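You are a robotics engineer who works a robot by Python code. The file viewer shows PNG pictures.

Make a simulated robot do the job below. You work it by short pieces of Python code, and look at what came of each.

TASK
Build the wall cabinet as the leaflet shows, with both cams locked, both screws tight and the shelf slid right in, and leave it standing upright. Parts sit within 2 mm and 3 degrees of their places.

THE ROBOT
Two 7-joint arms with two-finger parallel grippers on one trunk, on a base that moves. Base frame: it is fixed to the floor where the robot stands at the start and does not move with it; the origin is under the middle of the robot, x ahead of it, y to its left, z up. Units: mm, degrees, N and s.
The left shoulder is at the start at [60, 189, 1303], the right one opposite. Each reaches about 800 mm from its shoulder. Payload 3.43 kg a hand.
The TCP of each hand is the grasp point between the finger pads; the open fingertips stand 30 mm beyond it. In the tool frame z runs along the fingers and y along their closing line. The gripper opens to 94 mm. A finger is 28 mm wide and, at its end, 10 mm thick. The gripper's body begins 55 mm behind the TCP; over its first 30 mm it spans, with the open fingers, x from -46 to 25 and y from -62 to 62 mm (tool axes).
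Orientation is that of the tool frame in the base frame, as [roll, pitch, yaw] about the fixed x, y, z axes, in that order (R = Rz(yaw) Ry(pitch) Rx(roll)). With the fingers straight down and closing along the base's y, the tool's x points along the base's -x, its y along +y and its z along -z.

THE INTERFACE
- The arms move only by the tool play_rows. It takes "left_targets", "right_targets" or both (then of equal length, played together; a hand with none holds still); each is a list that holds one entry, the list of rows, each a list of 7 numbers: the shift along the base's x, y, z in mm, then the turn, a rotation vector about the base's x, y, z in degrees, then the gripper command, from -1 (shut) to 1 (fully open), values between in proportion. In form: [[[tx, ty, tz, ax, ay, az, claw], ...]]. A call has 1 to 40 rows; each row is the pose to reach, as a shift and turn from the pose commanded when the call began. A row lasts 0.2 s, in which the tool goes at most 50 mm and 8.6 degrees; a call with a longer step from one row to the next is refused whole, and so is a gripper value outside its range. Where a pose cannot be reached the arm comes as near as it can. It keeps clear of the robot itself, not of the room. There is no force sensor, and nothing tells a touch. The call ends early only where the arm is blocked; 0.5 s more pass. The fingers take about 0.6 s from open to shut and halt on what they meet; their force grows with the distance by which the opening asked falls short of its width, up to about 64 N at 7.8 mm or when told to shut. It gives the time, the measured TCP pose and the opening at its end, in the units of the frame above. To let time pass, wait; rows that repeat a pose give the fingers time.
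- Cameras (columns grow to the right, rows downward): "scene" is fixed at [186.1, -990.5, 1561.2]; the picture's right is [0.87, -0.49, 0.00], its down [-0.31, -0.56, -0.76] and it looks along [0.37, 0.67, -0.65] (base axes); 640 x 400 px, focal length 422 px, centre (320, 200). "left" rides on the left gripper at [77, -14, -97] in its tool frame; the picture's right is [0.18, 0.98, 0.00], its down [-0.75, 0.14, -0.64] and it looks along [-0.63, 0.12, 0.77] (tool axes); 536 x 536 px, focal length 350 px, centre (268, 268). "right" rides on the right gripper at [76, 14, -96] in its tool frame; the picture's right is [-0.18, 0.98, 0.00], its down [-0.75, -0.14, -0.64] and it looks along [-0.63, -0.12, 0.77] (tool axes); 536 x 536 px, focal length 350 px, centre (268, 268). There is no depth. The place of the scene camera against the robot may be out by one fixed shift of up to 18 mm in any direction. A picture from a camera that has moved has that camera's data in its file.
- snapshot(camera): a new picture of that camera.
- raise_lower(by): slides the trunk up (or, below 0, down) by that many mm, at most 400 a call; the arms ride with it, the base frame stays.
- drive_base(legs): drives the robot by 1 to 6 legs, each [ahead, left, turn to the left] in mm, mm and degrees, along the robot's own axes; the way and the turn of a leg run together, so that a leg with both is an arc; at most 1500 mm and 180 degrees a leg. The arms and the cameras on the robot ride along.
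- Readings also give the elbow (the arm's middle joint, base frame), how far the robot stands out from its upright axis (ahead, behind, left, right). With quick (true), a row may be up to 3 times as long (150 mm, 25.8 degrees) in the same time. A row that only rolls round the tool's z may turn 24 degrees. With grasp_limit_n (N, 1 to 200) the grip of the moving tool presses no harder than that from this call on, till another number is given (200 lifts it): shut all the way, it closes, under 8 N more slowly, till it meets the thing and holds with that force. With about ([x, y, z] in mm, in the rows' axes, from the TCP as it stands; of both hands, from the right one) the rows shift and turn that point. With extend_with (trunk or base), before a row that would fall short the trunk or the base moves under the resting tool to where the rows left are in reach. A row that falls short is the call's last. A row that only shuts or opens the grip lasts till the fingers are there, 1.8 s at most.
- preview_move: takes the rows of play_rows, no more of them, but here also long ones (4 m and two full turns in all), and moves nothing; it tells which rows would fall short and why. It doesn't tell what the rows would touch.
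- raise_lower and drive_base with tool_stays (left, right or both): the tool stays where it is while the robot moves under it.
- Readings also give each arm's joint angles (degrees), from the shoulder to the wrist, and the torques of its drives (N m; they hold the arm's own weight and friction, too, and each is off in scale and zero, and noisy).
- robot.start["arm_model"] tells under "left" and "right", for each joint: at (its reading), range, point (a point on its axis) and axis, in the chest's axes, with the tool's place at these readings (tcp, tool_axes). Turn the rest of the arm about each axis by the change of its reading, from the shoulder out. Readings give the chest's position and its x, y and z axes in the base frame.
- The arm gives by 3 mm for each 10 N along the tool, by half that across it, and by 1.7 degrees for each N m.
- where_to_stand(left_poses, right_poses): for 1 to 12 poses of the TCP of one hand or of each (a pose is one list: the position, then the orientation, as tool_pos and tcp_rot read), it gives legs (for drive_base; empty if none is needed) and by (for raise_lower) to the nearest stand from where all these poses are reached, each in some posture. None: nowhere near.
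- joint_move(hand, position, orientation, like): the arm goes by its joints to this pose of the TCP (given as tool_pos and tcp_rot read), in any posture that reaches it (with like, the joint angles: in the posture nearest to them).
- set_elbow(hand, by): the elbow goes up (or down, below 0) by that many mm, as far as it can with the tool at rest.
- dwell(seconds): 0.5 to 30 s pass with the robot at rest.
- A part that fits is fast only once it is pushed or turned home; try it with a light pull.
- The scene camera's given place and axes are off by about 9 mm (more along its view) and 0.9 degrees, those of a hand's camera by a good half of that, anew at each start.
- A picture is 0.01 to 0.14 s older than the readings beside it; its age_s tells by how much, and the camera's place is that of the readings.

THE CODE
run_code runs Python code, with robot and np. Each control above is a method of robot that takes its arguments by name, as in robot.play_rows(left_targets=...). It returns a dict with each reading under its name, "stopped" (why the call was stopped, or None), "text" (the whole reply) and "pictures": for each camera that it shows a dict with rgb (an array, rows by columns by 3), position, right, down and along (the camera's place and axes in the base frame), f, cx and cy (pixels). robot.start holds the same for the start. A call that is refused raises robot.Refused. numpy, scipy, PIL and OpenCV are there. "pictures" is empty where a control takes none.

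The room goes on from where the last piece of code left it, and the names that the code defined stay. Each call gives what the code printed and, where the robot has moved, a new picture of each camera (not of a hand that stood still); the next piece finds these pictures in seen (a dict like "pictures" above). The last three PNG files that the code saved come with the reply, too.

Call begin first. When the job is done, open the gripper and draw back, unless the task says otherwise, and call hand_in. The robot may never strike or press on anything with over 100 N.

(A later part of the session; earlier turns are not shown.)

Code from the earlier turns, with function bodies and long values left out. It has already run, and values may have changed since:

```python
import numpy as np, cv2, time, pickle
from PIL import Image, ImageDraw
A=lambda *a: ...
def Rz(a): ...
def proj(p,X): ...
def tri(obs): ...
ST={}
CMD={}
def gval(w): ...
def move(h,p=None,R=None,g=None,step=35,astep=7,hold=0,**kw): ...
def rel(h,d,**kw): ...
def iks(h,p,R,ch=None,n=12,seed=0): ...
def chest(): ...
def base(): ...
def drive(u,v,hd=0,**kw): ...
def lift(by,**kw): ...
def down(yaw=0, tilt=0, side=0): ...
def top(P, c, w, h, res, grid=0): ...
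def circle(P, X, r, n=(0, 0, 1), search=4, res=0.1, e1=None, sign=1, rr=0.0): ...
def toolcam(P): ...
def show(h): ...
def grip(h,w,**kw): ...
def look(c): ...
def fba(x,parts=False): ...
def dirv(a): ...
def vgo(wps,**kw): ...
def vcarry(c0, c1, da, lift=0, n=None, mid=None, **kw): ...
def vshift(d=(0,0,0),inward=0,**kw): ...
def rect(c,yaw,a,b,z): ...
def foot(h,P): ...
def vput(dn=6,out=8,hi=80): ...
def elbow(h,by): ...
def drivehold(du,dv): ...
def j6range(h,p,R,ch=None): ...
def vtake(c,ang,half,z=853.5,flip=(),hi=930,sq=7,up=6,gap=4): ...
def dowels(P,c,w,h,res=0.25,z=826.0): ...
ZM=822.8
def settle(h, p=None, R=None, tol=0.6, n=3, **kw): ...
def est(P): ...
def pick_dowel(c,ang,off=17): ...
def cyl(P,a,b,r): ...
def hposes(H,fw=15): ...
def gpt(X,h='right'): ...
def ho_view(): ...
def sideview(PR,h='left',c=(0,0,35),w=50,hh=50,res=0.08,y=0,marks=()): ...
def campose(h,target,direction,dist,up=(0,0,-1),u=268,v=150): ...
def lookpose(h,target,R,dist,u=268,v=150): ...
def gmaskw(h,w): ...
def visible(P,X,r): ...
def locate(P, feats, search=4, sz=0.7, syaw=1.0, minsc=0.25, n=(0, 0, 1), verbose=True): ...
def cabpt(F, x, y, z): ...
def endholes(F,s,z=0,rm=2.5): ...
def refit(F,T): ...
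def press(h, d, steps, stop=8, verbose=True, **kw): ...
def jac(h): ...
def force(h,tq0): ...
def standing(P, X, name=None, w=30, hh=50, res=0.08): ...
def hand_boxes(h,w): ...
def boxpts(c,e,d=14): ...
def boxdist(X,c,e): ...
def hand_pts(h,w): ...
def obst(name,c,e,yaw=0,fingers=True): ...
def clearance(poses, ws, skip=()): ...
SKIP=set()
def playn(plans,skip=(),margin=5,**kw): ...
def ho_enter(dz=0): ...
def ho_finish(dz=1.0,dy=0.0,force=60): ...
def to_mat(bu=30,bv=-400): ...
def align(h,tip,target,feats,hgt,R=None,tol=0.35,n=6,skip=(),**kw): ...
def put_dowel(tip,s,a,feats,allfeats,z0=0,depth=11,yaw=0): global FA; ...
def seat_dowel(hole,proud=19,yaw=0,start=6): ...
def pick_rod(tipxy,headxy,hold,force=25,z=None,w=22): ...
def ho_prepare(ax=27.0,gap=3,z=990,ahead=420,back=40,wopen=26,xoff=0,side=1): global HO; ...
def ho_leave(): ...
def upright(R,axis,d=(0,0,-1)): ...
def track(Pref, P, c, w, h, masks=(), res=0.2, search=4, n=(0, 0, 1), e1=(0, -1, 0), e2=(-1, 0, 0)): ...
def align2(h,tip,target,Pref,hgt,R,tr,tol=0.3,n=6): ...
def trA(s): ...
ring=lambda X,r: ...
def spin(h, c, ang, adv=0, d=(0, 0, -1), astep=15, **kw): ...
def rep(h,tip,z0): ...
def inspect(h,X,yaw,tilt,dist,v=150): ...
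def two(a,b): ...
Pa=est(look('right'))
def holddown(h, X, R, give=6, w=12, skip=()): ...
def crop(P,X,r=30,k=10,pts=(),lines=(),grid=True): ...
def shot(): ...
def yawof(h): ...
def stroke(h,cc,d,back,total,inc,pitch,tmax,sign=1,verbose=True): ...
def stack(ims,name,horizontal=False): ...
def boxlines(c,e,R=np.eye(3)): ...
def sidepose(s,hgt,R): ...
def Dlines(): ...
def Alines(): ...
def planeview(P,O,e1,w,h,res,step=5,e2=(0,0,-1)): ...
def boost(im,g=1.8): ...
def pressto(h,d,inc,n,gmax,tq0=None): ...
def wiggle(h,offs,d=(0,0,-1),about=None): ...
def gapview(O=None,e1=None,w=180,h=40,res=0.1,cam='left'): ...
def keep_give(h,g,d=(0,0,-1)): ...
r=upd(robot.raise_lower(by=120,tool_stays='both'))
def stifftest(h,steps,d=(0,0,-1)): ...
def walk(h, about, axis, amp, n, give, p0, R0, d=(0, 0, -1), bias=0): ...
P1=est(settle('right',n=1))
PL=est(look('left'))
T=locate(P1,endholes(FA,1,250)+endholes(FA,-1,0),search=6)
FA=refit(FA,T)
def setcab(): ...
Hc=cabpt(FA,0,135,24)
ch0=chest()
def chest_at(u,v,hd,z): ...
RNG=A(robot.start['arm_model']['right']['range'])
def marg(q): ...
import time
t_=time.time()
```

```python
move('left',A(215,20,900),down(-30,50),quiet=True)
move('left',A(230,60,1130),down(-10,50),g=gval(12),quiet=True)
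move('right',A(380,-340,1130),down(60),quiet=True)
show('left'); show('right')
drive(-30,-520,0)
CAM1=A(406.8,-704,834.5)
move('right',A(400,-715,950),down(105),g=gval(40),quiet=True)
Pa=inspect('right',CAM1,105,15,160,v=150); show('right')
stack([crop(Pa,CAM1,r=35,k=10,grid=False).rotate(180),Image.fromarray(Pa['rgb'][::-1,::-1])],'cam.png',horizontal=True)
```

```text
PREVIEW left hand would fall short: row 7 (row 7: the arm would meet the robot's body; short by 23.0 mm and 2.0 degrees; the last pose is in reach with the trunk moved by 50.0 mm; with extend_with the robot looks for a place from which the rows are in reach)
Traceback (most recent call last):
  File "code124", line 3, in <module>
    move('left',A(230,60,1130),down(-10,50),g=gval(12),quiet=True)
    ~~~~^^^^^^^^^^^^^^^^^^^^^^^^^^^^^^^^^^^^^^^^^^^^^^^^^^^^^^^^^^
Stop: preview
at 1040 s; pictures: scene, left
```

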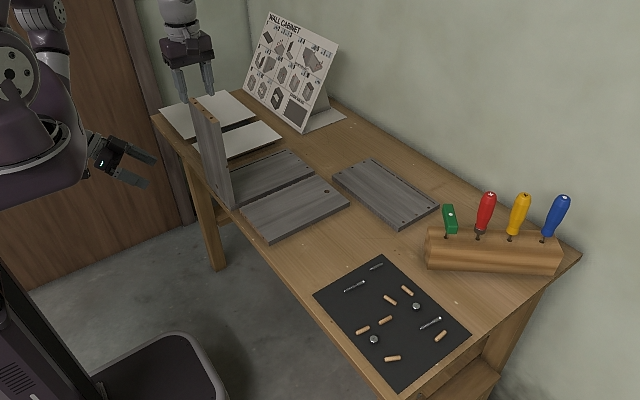

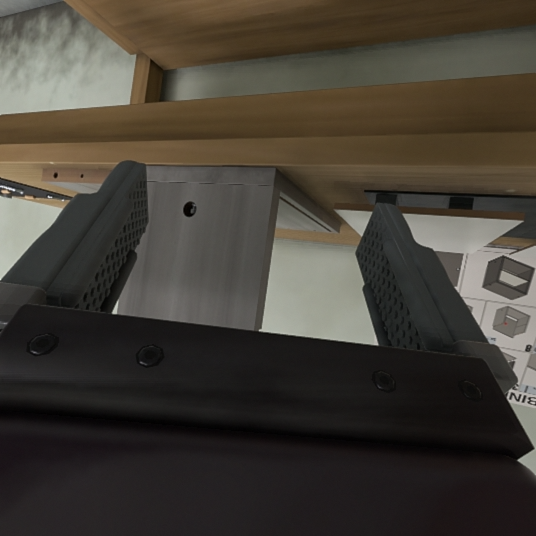

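```python
move('left',A(235,50,930),down(-10,50),g=gval(12),quiet=True)
move('right',A(380,-340,1130),down(60),quiet=True)
show('left'); show('right')
drive(-30,-520,0)
CAM1=A(406.8,-704,834.5)
move('right',A(400,-715,950),down(105),g=gval(40),quiet=True)
Pa=inspect('right',CAM1,105,15,160,v=150); show('right')
stack([crop(Pa,CAM1,r=35,k=10,grid=False).rotate(180),Image.fromarray(Pa['rgb'][::-1,::-1])],'cam.png',horizontal=True)
```

```text
left t=1043.0 p [234.   49.4 928.9] rpy [179.9  49.8 170.2] w 12.5 | m-c [-0.3 -0.2 -0.3] [0.  0.1 0.1] q [ 54  72  58  93 -45 -77 -39]
right t=1043.0 p [ 379.2 -338.2 1129.9] rpy [ 179.9    0.  -119.8] w 49.8 | m-c [-0.2  0.6 -0. ] [0.  0.  0.1] q [ -6  22  35  97   0  26 -55]
base [ -31.31 -528.08   -0.4 ] None stands out [473.0, 243.0, 470.0, 260.0]
right t=1049.6 p [ 409.6 -695.5  887.7] rpy [179.9  15.1 -75.2] w 39.7 | m-c [ 0.4 -0.3 -0.2] [ 0.   0.  -0.1] q [   4   68   41   56   36   25 -143]
at 1050 s; pictures: scene, right, left, cam.png
```

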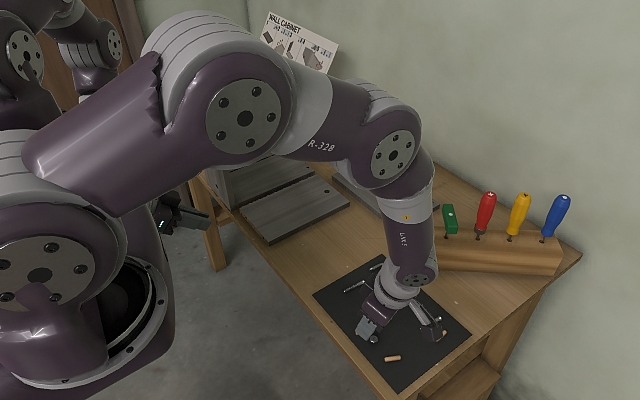

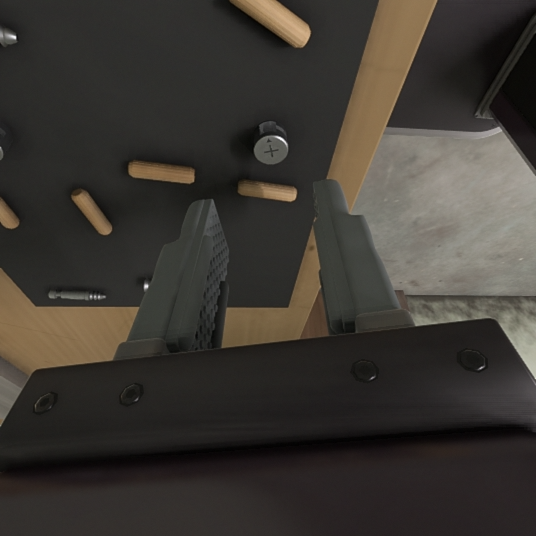

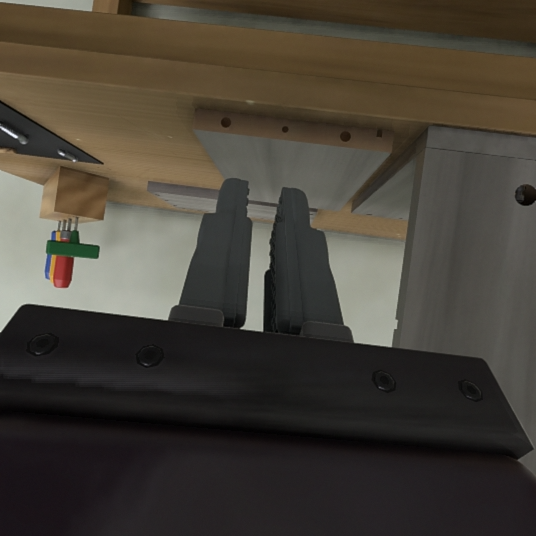

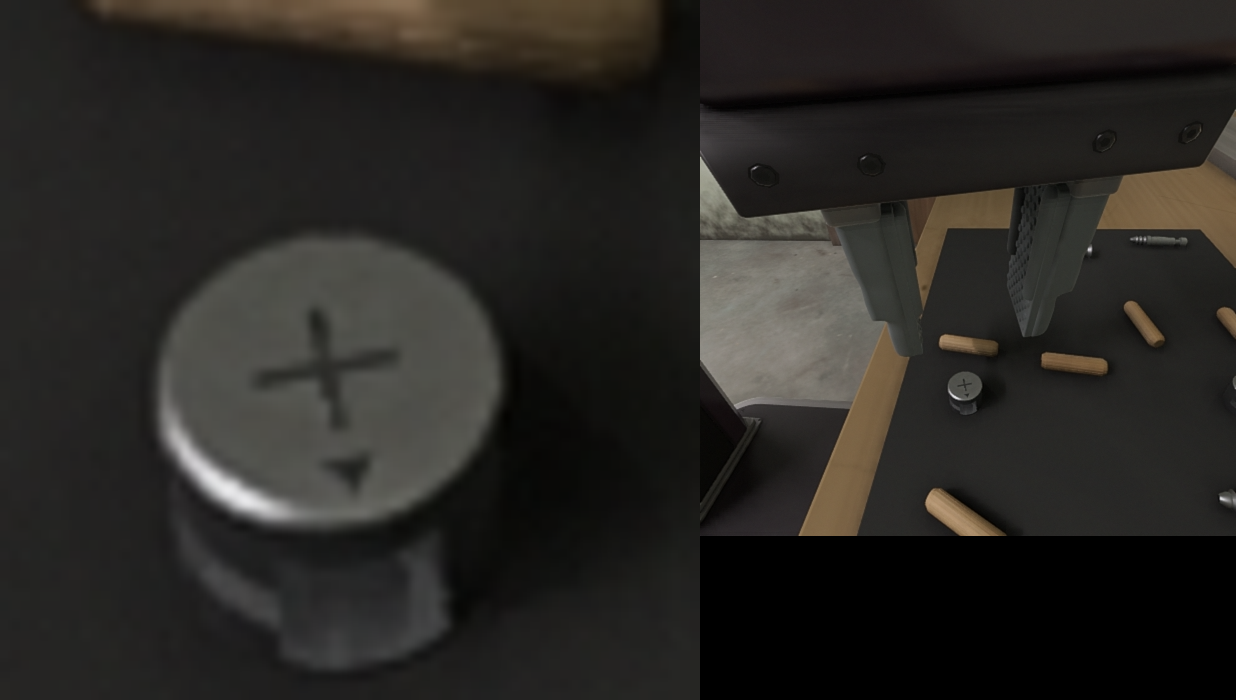

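```python
Pb=inspect('right',CAM1,105,25,145,v=165); show('right')
Pc=inspect('right',CAM1,105,0,135,v=165); show('right')
ims=[]
for P in (Pa,Pb,Pc):
    print(circle(P,CAM1,7.5,sign=-1,search=3))
    ims.append(Image.fromarray(boost(top(P,CAM1,30,30,0.06,5))))
stack(ims,'cam.png',horizontal=True)
stack([boost(standing(P,A(CAM1[0],CAM1[1],ZM),w=30,hh=35,res=0.05),2.2) for P in (Pa,Pb)],'cam2.png',horizontal=True)
```

```text
right t=1051.4 p [ 410.6 -696.7  875.9] rpy [179.9  25.  -75.2] w 39.7 | m-c [0.5 0.1 0.5] [-0.  0. -0.] q [   9   75   38   48   40   37 -150]
right t=1053.4 p [ 405.8 -678.   860.3] rpy [179.8   0.  -74.8] w 39.7 | m-c [ 0.4 -0.3  0.5] [-0.   0.1  0.1] q [ -6  74  33  63   0  10 -99]
(array([ 406.45, -705.75,  834.5 ]), 1.064096212387085, 7.5)
(array([ 406.45, -706.15,  834.5 ]), 1.0389617681503296, 7.5)
(array([ 405.95, -704.85,  834.5 ]), 1.1072863340377808, 7.5)
at 1053 s; pictures: scene, right, cam.png, cam2.png
```

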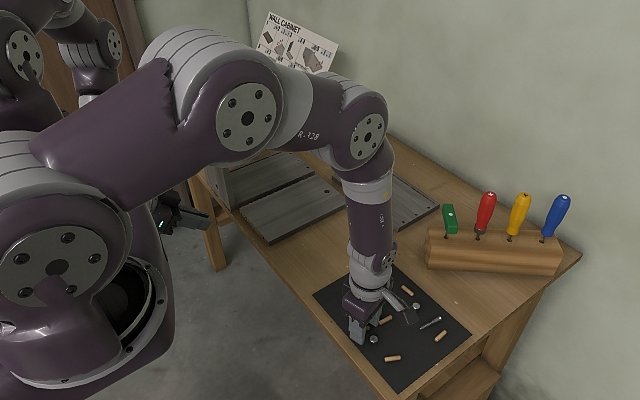

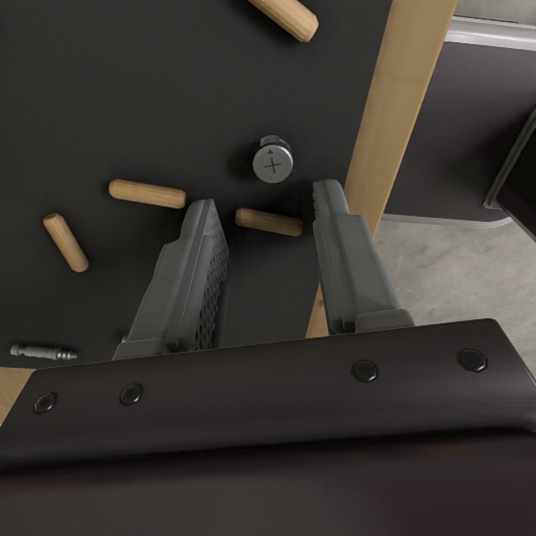

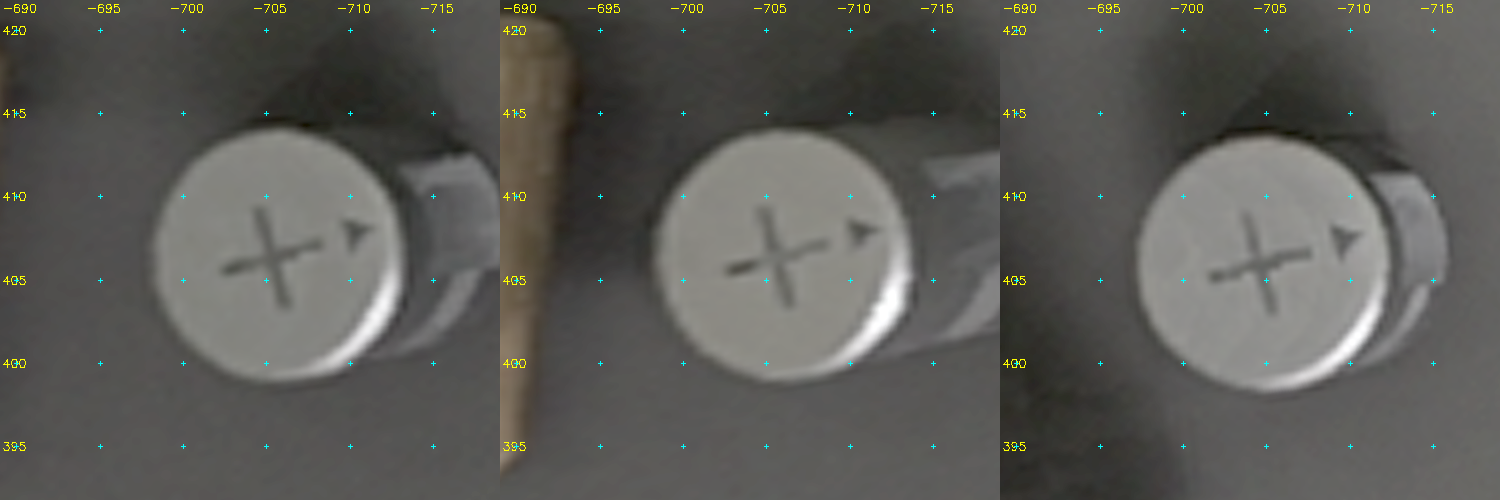

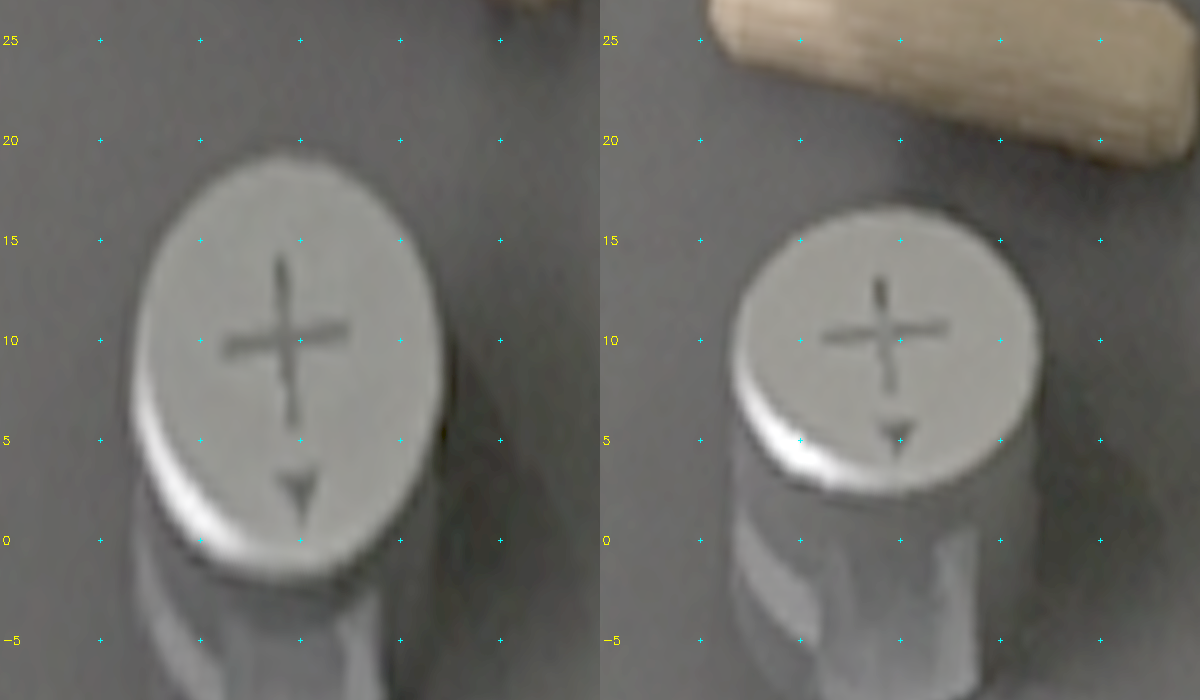

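```python
obs=[(P,*proj(P,circle(P,CAM1,7.5,sign=-1,search=3)[0])) for P in (Pa,Pb,Pc)]
try: print(tri(obs))
except Exception as e: print(e, tri([(P,(u,v)) for P,u,v in obs]))
F=A(406.0,-704.4,ZM)+dirv(-75)*7.0
stack([boost(standing(P,F,w=24,hh=26,res=0.04),2.6) for P in (Pa,Pb)],'cam2.png',horizontal=True)
```

```text
(array([ 406.01, -703.97,  832.33]), [[0.3, 0.4], [0.1, -0.3], [-0.5, -0.2]])
at 1053 s; pictures: cam2.png
```

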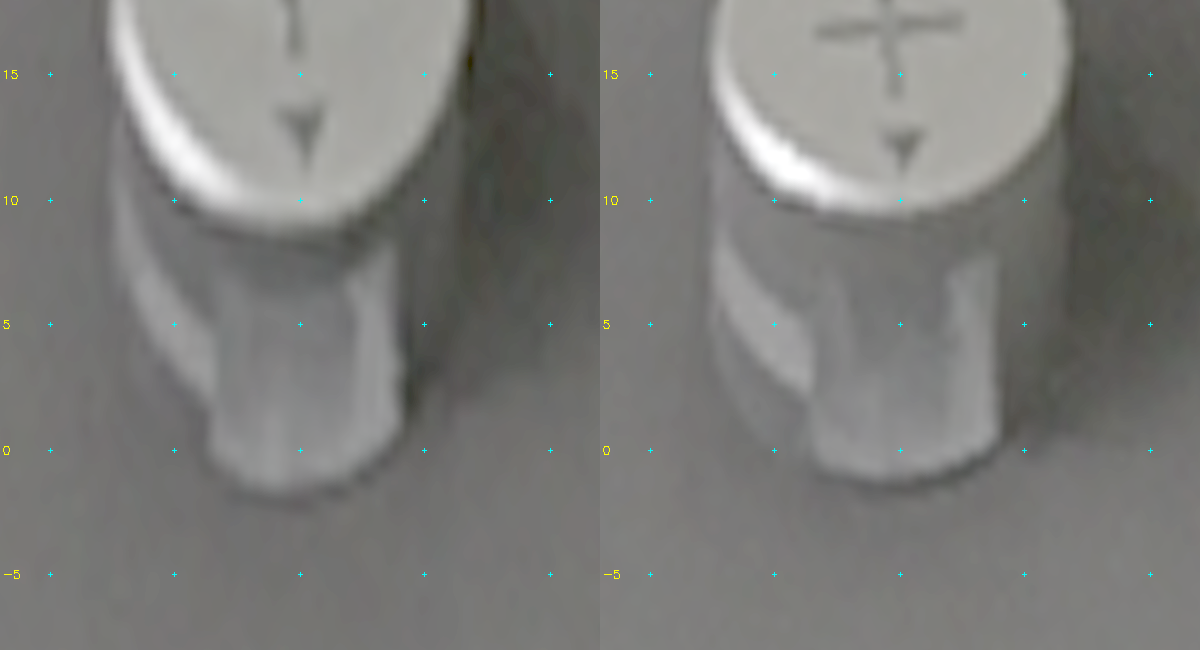

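```python
def pick_cam(c,yaw,ztop,hold=4.5,xo=0):
    h='right'; R=down(yaw); tgt=A(c[0],c[1],ztop-hold+30)+dirv(yaw)*xo
    move(h,CMD[h][0]+A(0,0,15),quiet=True,free=False,step=10)
    move(h,tgt+A(0,0,16),R,g=gval(27),quiet=True,step=12)
    P=est(settle(h,tgt+A(0,0,8),R,step=8))
    cc=circle(P,A(c[0],c[1],ztop),7.5,sign=-1,search=3); print(cc)
    e=(cc[0]-A(c[0],c[1],ztop))*A(1,1,0)+(CMD[h][0]-P['est'][0])*A(1,1,0); print('corr',e,P['est'][0]-CMD[h][0])
    tgt=tgt+e
    move(h,tgt,quiet=True,free=False,step=3); P0=look(h); print(P0['est'][0]-tgt)
    w=grip(h,0,grasp_limit_n=30); P1=look(h); print('width',w)
    rel(h,[0,0,15],step=7,quiet=True,free=False); rel(h,[0,0,60],quiet=True)
    P2=look(h); print('width',ST['right_grip_width']); return P0,P1,P2
Q0,Q1,Q2=pick_cam((406.0,-704.2),105,833.0)
def camcrop(P,c=(0,0,31.5),L=12,k=10):
    Q=toolcam(P); c=A(c); ls=[[c+A(7.5*np.cos(a),7.5*np.sin(a),s*L/2) for a in np.linspace(0,2*np.pi,40)] for s in (-1,1)]
    return crop(Q,c,r=40,k=k,lines=ls,grid=False)
stack([camcrop(P,k=7) for P in (Q0,Q1,Q2)],'cam.png',horizontal=True)
```

```text
(array([ 406.45, -704.55,  833.  ]), 1.107408881187439, 7.5)
corr [0.63 0.72 0.  ] [-0.18 -1.07  0.76]
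[-0.    0.39 -0.83]
width 12.7
width 12.7
at 1061 s; pictures: scene, right, cam.png
```

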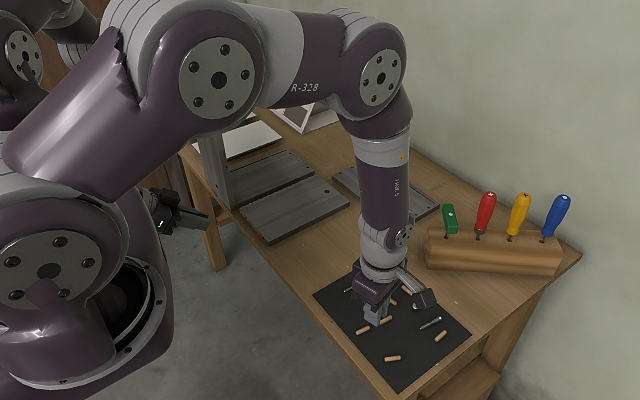

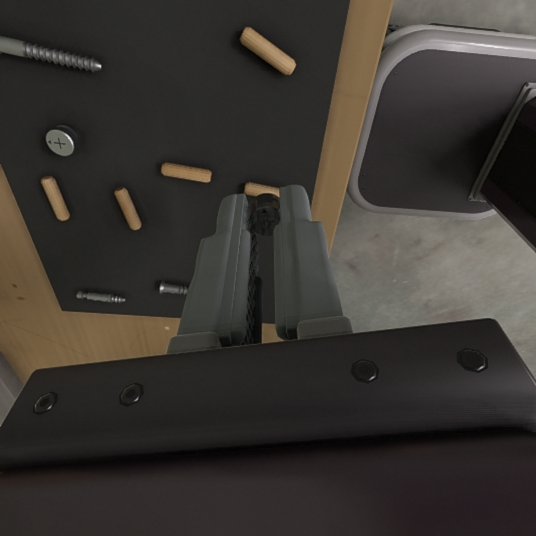

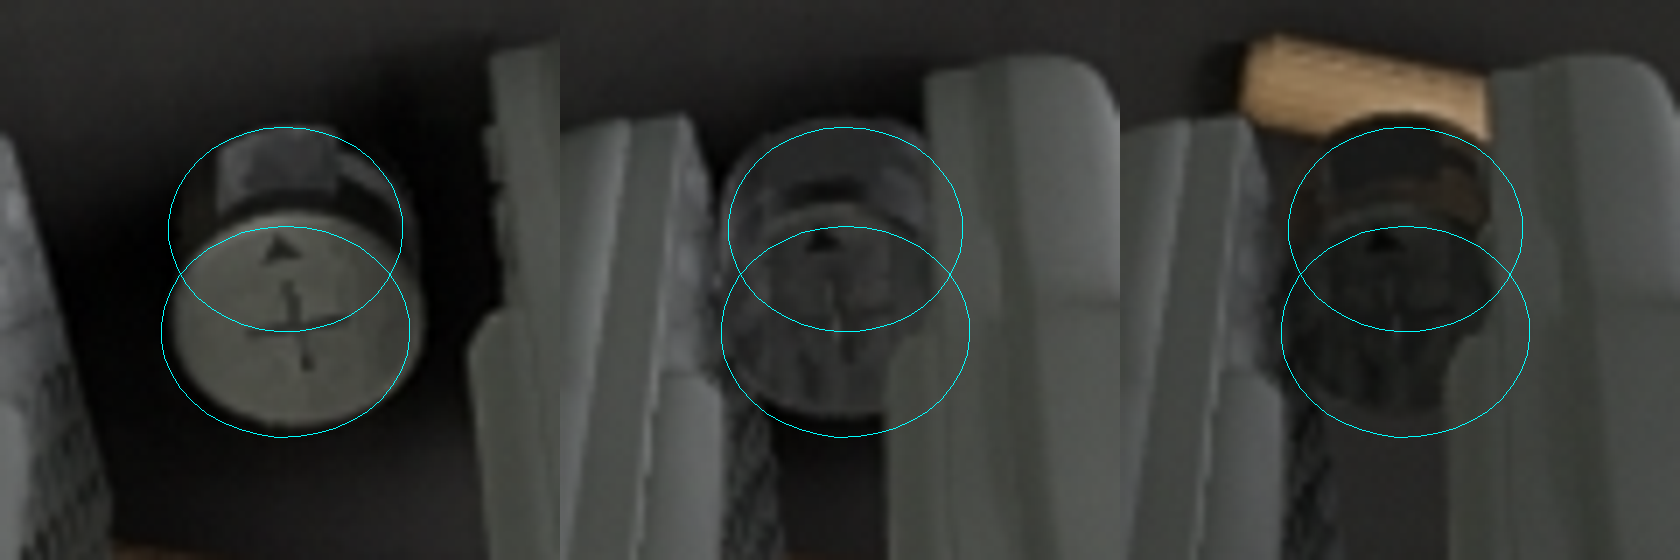

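```python
b=base(); move('right',A(b[0]+380,b[1]-189,1000),down(0),quiet=True)
drive(-150,-300,0)
drive(-150,60,-35)
print(base(),chest()[0]); show('left'); show('right')
```

```text
base [-149.37 -292.28   -0.6 ] None stands out [423.0, 263.0, 472.0, 263.0]
base [-151.05   62.35  -35.4 ] None stands out [424.0, 264.0, 471.0, 253.0]
[-151.05   62.35  -35.4 ] [-147.57   65.24 1360.6 ]
left t=1071.1 p [211.7 101.8 928.6] rpy [179.8  49.9 134.6] w 12.5 | m-c [0. 0. 0.] [0. 0. 0.] q [ 54  72  58  94 -45 -77 -39]
right t=1071.1 p [  47.2 -308.6 1000. ] rpy [-179.8    0.3  144.6] w 12.7 | m-c [0. 0. 0.] [0. 0. 0.] q [ 0 39 42 95 -2  4  2]
at 1071 s; pictures: scene, right, left
```

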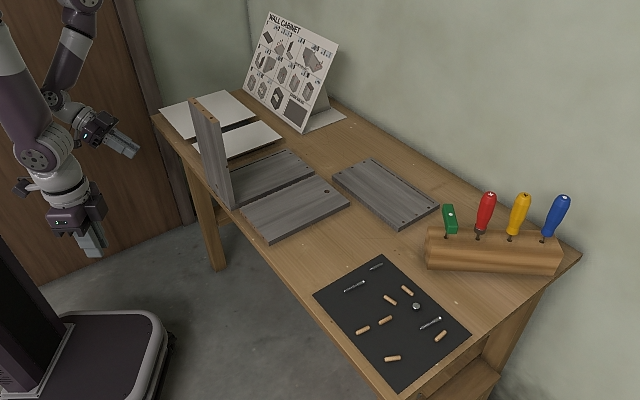

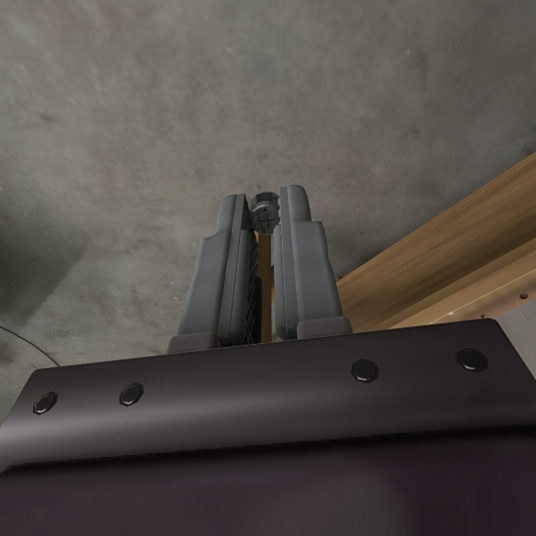

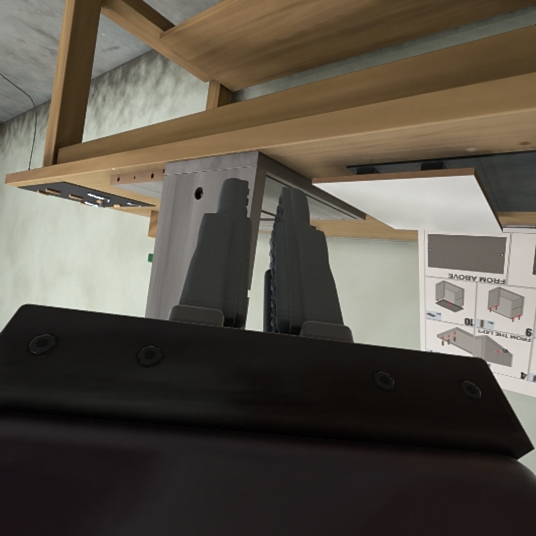

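```python
p,R=CMD['right']; hd=-35.3
move('right',p+dirv(hd)*110+A(0,0,20),down(hd,45),quiet=True); show('right')
lift(-120)
move('right',A(215,-200,880),down(-10,75),quiet=True); show('right')
move('left',A(250,60,890),down(-50,55),quiet=True); show('left')
RL=down(FA[2]-90,90); Hc=cabpt(FA,0,135,24)
PR=est(settle('right',Hc-RL@A(0,0,37.5+45),RL,step=25)); show('right')
```

```text
right t=1072.9 p [ 138.4 -372.3 1021. ] rpy [-179.9   44.9  144.6] w 12.7 | m-c [ 0.4 -0.   0.3] [ 0.  0. -0.] q [  0  39  55  88   0 -47   0]
chest [-146.9    64.95 1244.8 ] None
right t=1076.5 p [ 214.2 -199.6  879.4] rpy [-179.3   74.9  170.9] w 12.7 | m-c [-0.2  0.1 -0.2] [-0.   0.   0.1] q [-25  60  64  67  -1 -86   0]
left t=1077.5 p [251.6  62.2 887.4] rpy [-179.7   55.   130.1] w 12.5 | m-c [ 0.4  0.6 -0.7] [-0.  0. -0.] q [ 39  57  54 106 -42 -81 -29]
right t=1079.4 p [ 277.6 -124.8  859.3] rpy [20.6 89.6 19.7] w 12.7 | m-c [-0.4  0.6 -0.3] [ 0.1 -0.2 -0.2] q [-36  82  53  44   1 -90   0]
at 1079 s; pictures: scene, right, left
```

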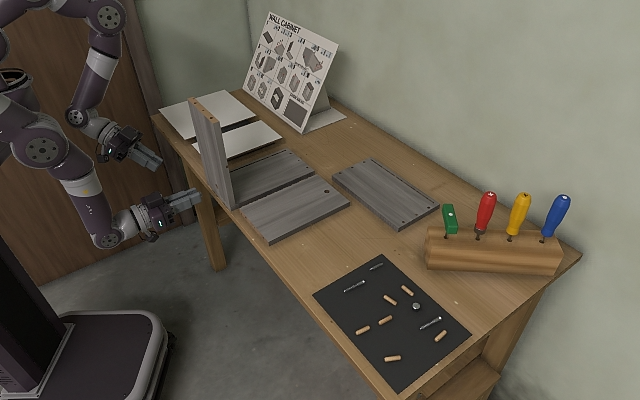

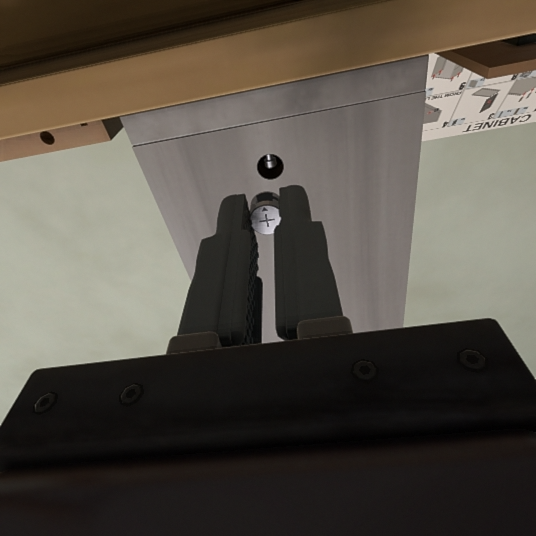

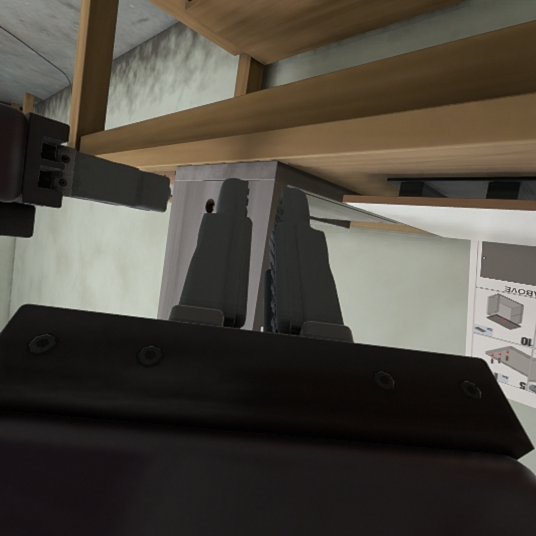

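```python
PR0=PR
move('left',A(300,10,885),down(-82,55),g=1.0,quiet=True); PL=est(settle('left',n=1)); show('left')
PR=est(settle('right',Hc-RL@A(0,0,37.5+15),RL,step=10)); PL=est(look('left'))
nrm=-dirv(FA[2]+90); print(nrm)
for P in (PR0,PR): print(circle(P,Hc,7.5,n=nrm,e1=A(0,0,1),search=5,sign=1))
p,R=PR['est']
a=boost(planeview(PL,p+R@A(0,0,40),A(-1,0,0),60,40,0.07))
stack([a,camcrop(PR,k=7)],'cam.png',horizontal=True)
```

```text
left t=1081.7 p [300.1   7.5 885.5] rpy [-180.    55.1   98.1] w 93.7 | m-c [ 0.1 -0.3  0.1] [-0.  0. -0.] q [ 34  59  38  96 -72 -58 -15]
[ 1.   -0.01 -0.  ]
(array([ 360.73, -125.03,  859.35]), 1.3267908096313477, 7.5)
(array([ 360.72, -125.63,  860.35]), 0.6241200566291809, 7.5)
at 1083 s; pictures: scene, right, left, cam.png
```

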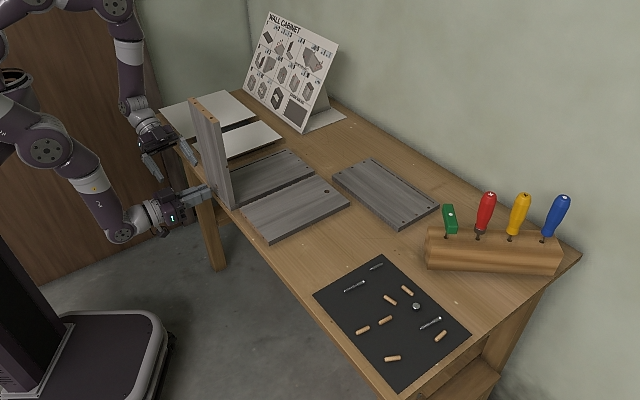

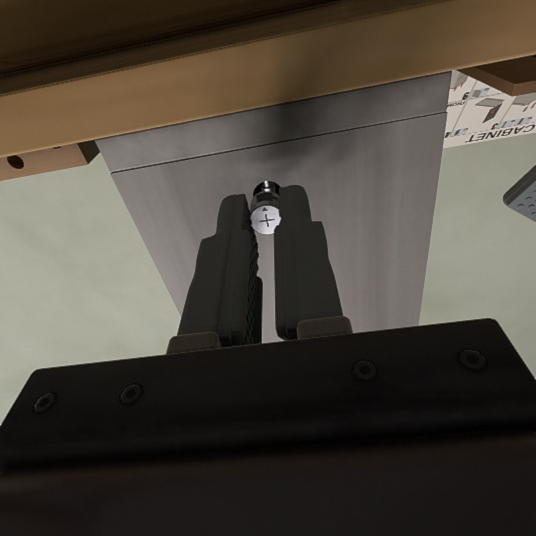

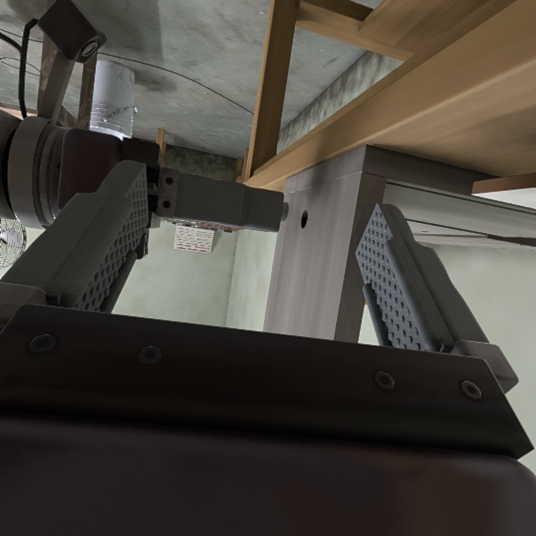

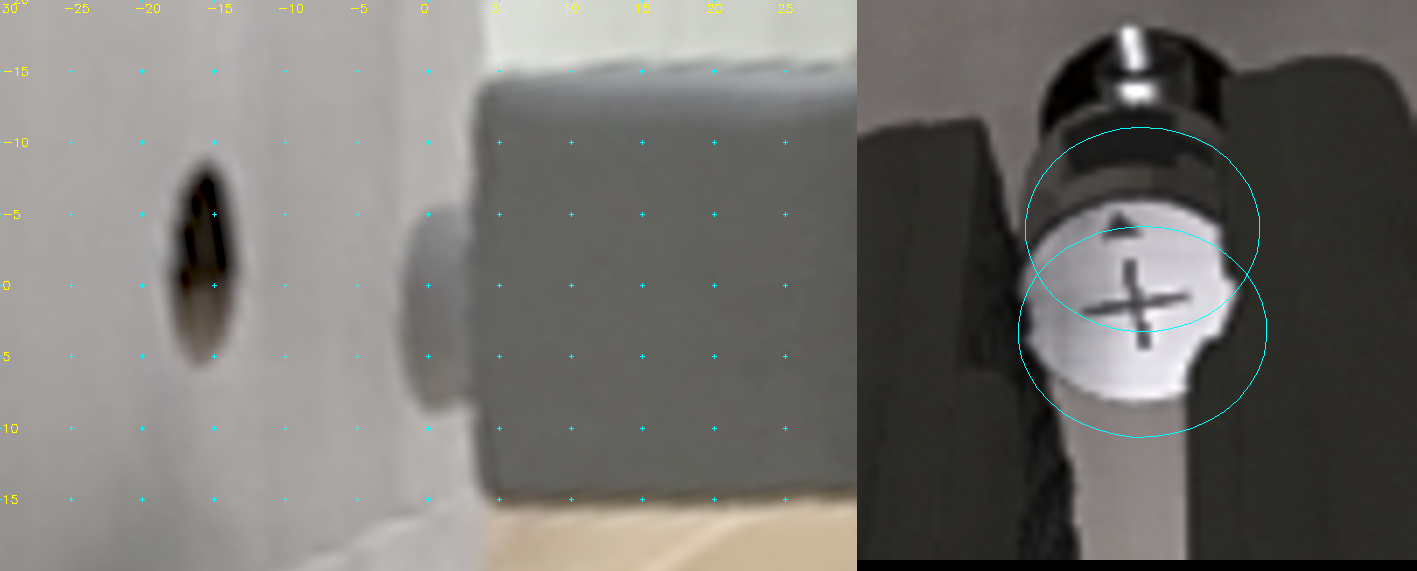

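```python
Q=toolcam(PR); Q0_=toolcam(PR0)
cf=circle(Q,A(2,-0.4,26),7.5,n=(0,0,-1),e1=A(1,0,0),search=3,sign=-1); print('face',cf)
p0,R0_=PR0['est']; h0=circle(Q0_,A(0,0,84),7.5,n=(0,0,-1),e1=A(1,0,0),search=4,sign=1); print('hole in tool (far pic)',h0,'world',p0+R0_@h0[0])
hw=p0+R0_@h0[0]; p,R=PR['est']; print('cam end now',p+R@A(cf[0][0],cf[0][1],38))
e=hw-(p+R@A(cf[0][0],cf[0][1],38)); print(e)
rel('right',[13,e[1],2.9],quiet=True,free=False,step=6)
PR=est(look('right')); PL=est(look('left')); p,R=PR['est']
a=boost(planeview(PL,p+R@A(0,0,40),A(-1,0,0),50,40,0.06))
stack([a,boost(crop(toolcam(PR),A(2,0,38),r=30,k=11,grid=False),2.2)],'cam.png',horizontal=True)
```

```text
face (array([ 1.45,  0.35, 26.  ]), 0.6043760180473328, 7.5)
hole in tool (far pic) (array([-0.25,  1.35, 84.  ]), 1.3253660202026367, 7.5) world [ 360.88 -125.04  859.39]
cam end now [ 345.09 -125.22  857.27]
[15.79  0.18  2.12]
at 1084 s; pictures: scene, right, cam.png
```

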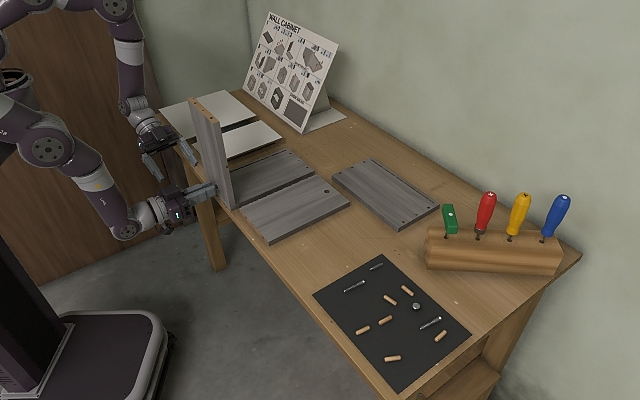

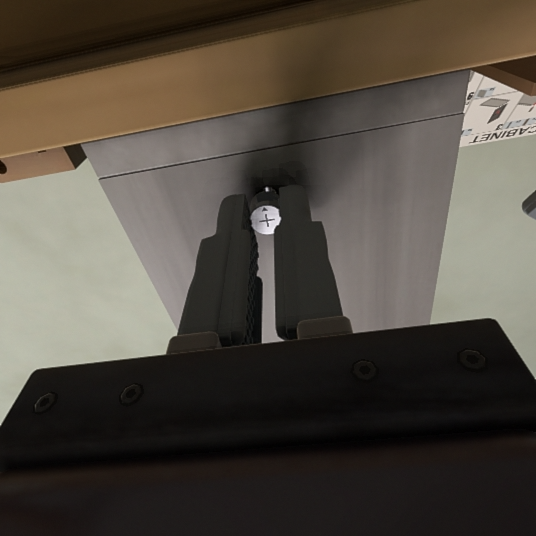

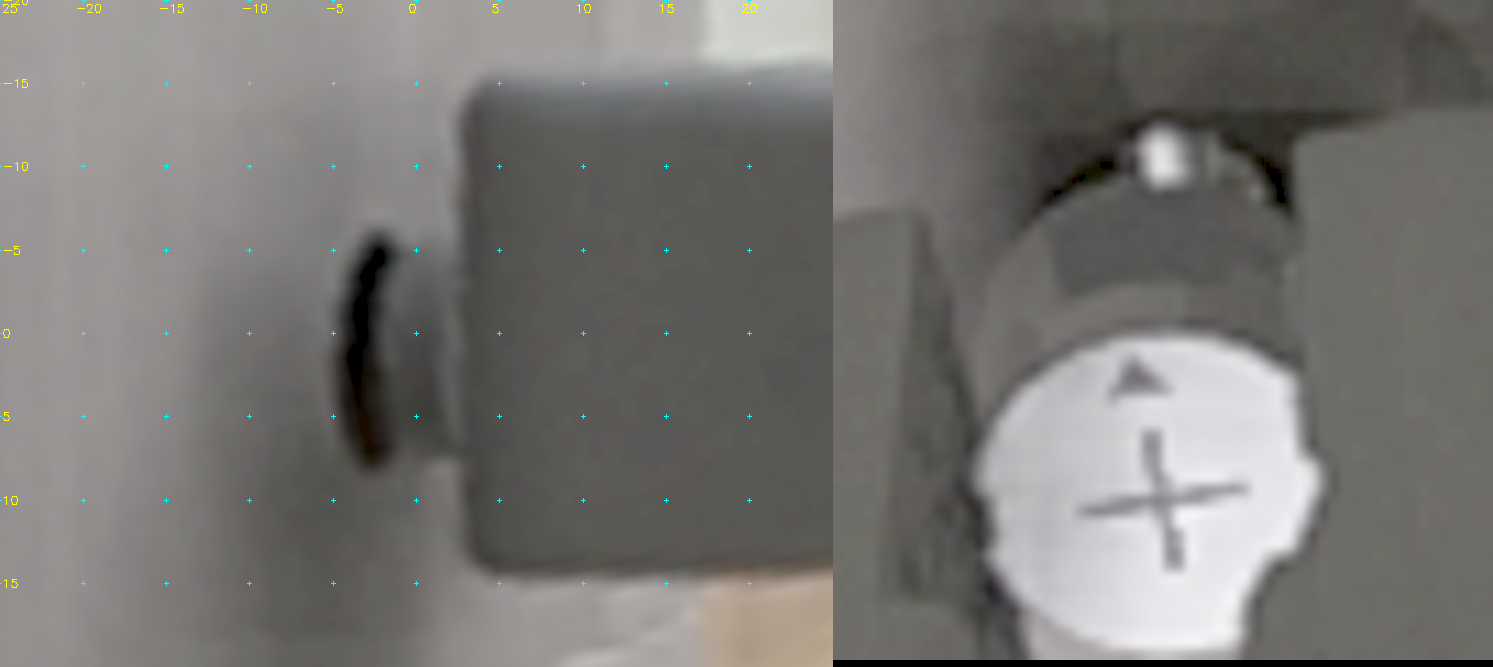

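```python
rel('right',[0.5,0.7,0],quiet=True,free=False,step=6)
ims=[]; O=Hc.copy()
for s in (2.5,2.5,2.0):
    rel('right',[s,0,0],quiet=True,free=False,step=1.5)
    PR=est(look('right')); PL=est(look('left')); print((PR['est'][0]).round(1),(PR['est'][0]-CMD['right'][0]).round(1))
    ims.append(boost(planeview(PL,O+A(-5,1,0),A(-1,0,0),36,40,0.07)))
stack(ims,'cam.png',horizontal=True)
stack([boost(crop(toolcam(PR),A(2,0,38),r=30,k=11,grid=False),2.2)],'cam2.png')
```

```text
[ 323.2 -125.6  862.3] [-0.8 -0.8 -0.3]
CLEARANCE row 1 4.1 right finger - side
Traceback (most recent call last):
  File "code133", line 5, in <module>
    rel('right',[s,0,0],quiet=True,free=False,step=1.5)
    ~~~^^^^^^^^^^^^^^^^^^^^^^^^^^^^^^^^^^^^^^^^^^^^^^^^
Stop: clearance
at 1085 s; pictures: scene, right
```

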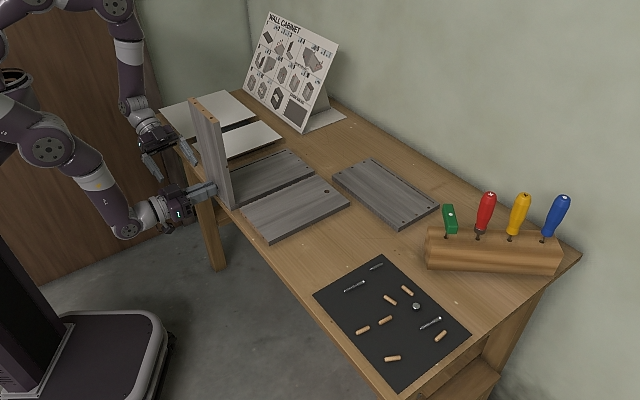

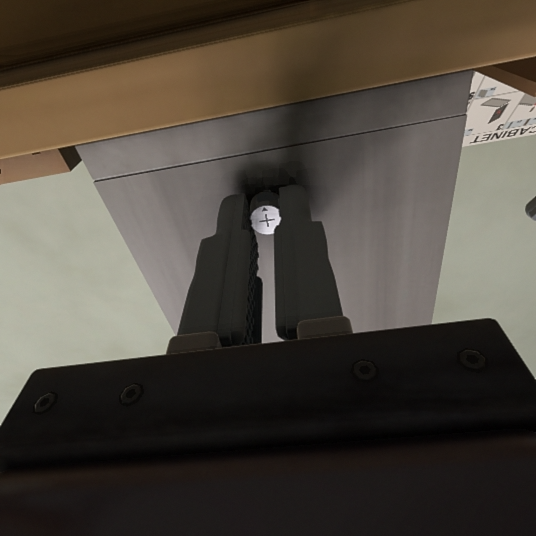

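```python
for s in (2.5,2.0):
    rel('right',[s,0,0],quiet=True,free=False,step=1.5,skip=['f:side'])
    PR=est(look('right')); PL=est(look('left')); print((PR['est'][0]).round(1),(PR['est'][0]-CMD['right'][0]).round(1))
    ims.append(boost(planeview(PL,O+A(-5,1,0),A(-1,0,0),36,40,0.07)))
stack(ims,'cam.png',horizontal=True)
stack([boost(crop(toolcam(PR),A(2,0,38),r=30,k=11,grid=False),2.2)],'cam2.png')
```

```text
[ 325.9 -125.5  861.7] [-0.7 -0.7 -0.9]
[ 328.2 -125.5  861.9] [-0.4 -0.7 -0.7]
at 1087 s; pictures: scene, right, cam.png, cam2.png
```

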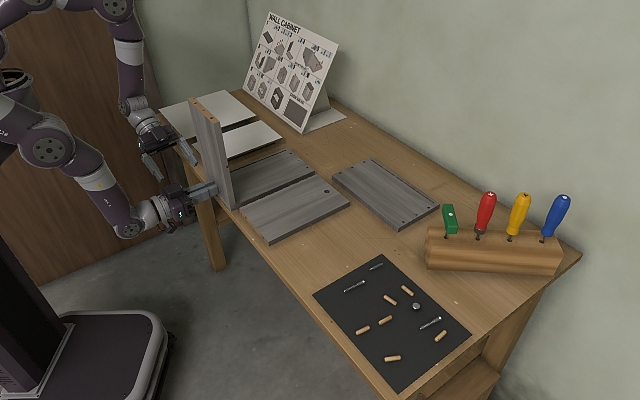

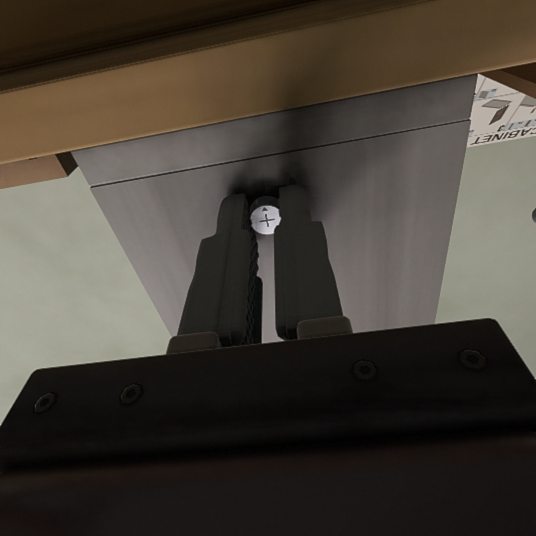

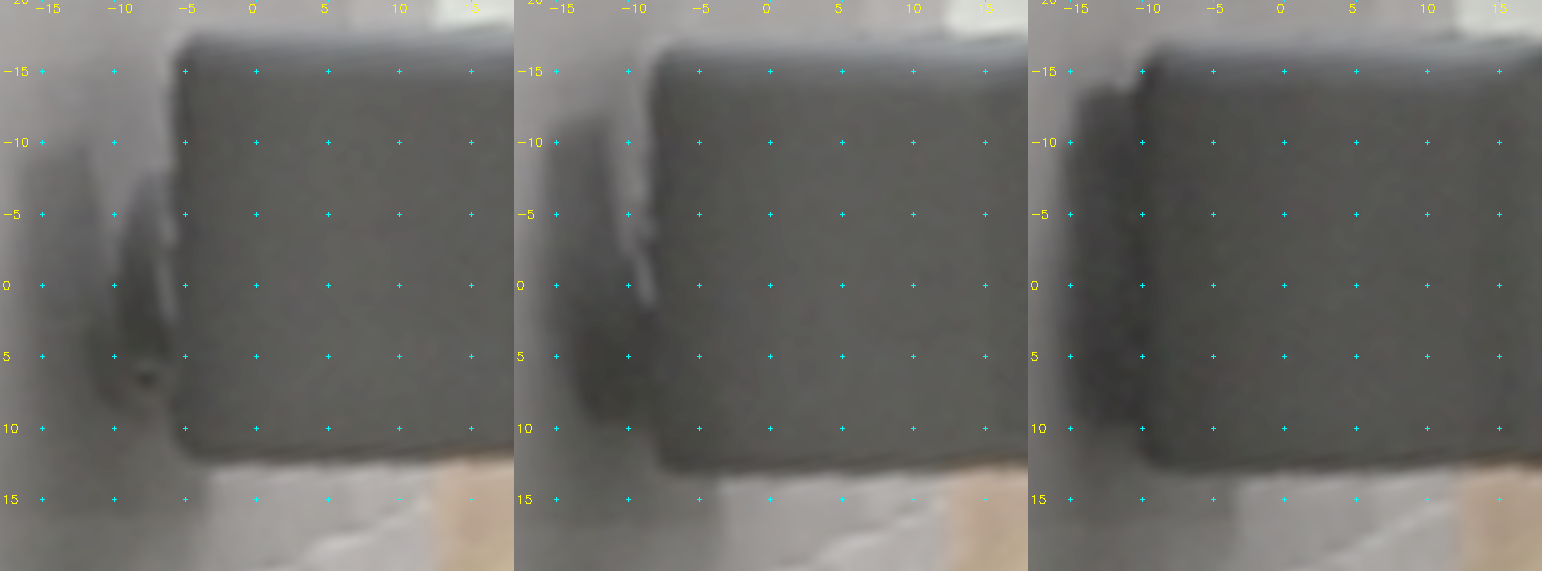

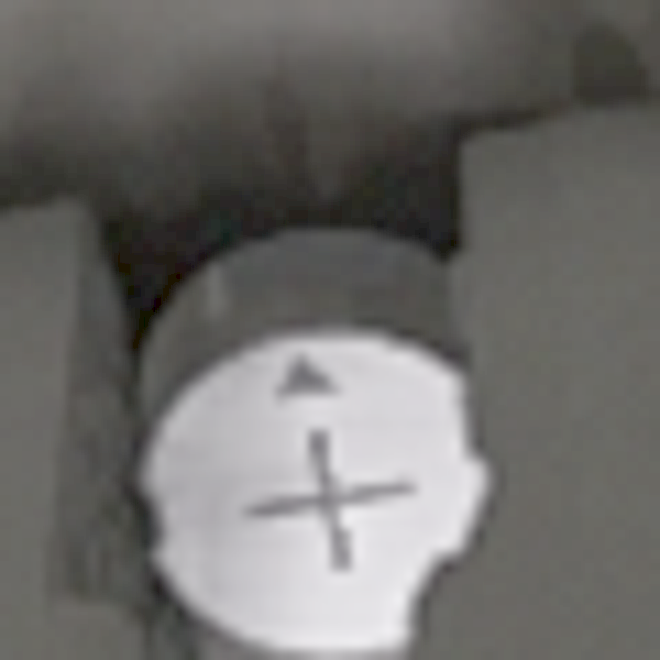

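```python
rel('right',[2.4,0,0],quiet=True,free=False,step=1.5,skip=['f:side'])
PR=est(look('right')); print((PR['est'][0]).round(1),(PR['est'][0]-CMD['right'][0]).round(1))
a=boost(crop(toolcam(PR),A(2,0,38),r=30,k=9,grid=False),2.2)
grip('right',26,skip=['f:side']); rel('right',[-18,0,0],quiet=True,free=False,step=5,skip=['f:side'])
PR=est(look('right')); PL=est(look('left'))
stack([a,boost(crop(PR,Hc,r=30,k=9,grid=False),2.2),boost(planeview(PL,O+A(-5,1,0),A(-1,0,0),36,40,0.07))],'cam.png',horizontal=True)
```

```text
[ 329.9 -125.7  861.5] [-1.1 -0.9 -1.1]
at 1089 s; pictures: scene, right, cam.png
```

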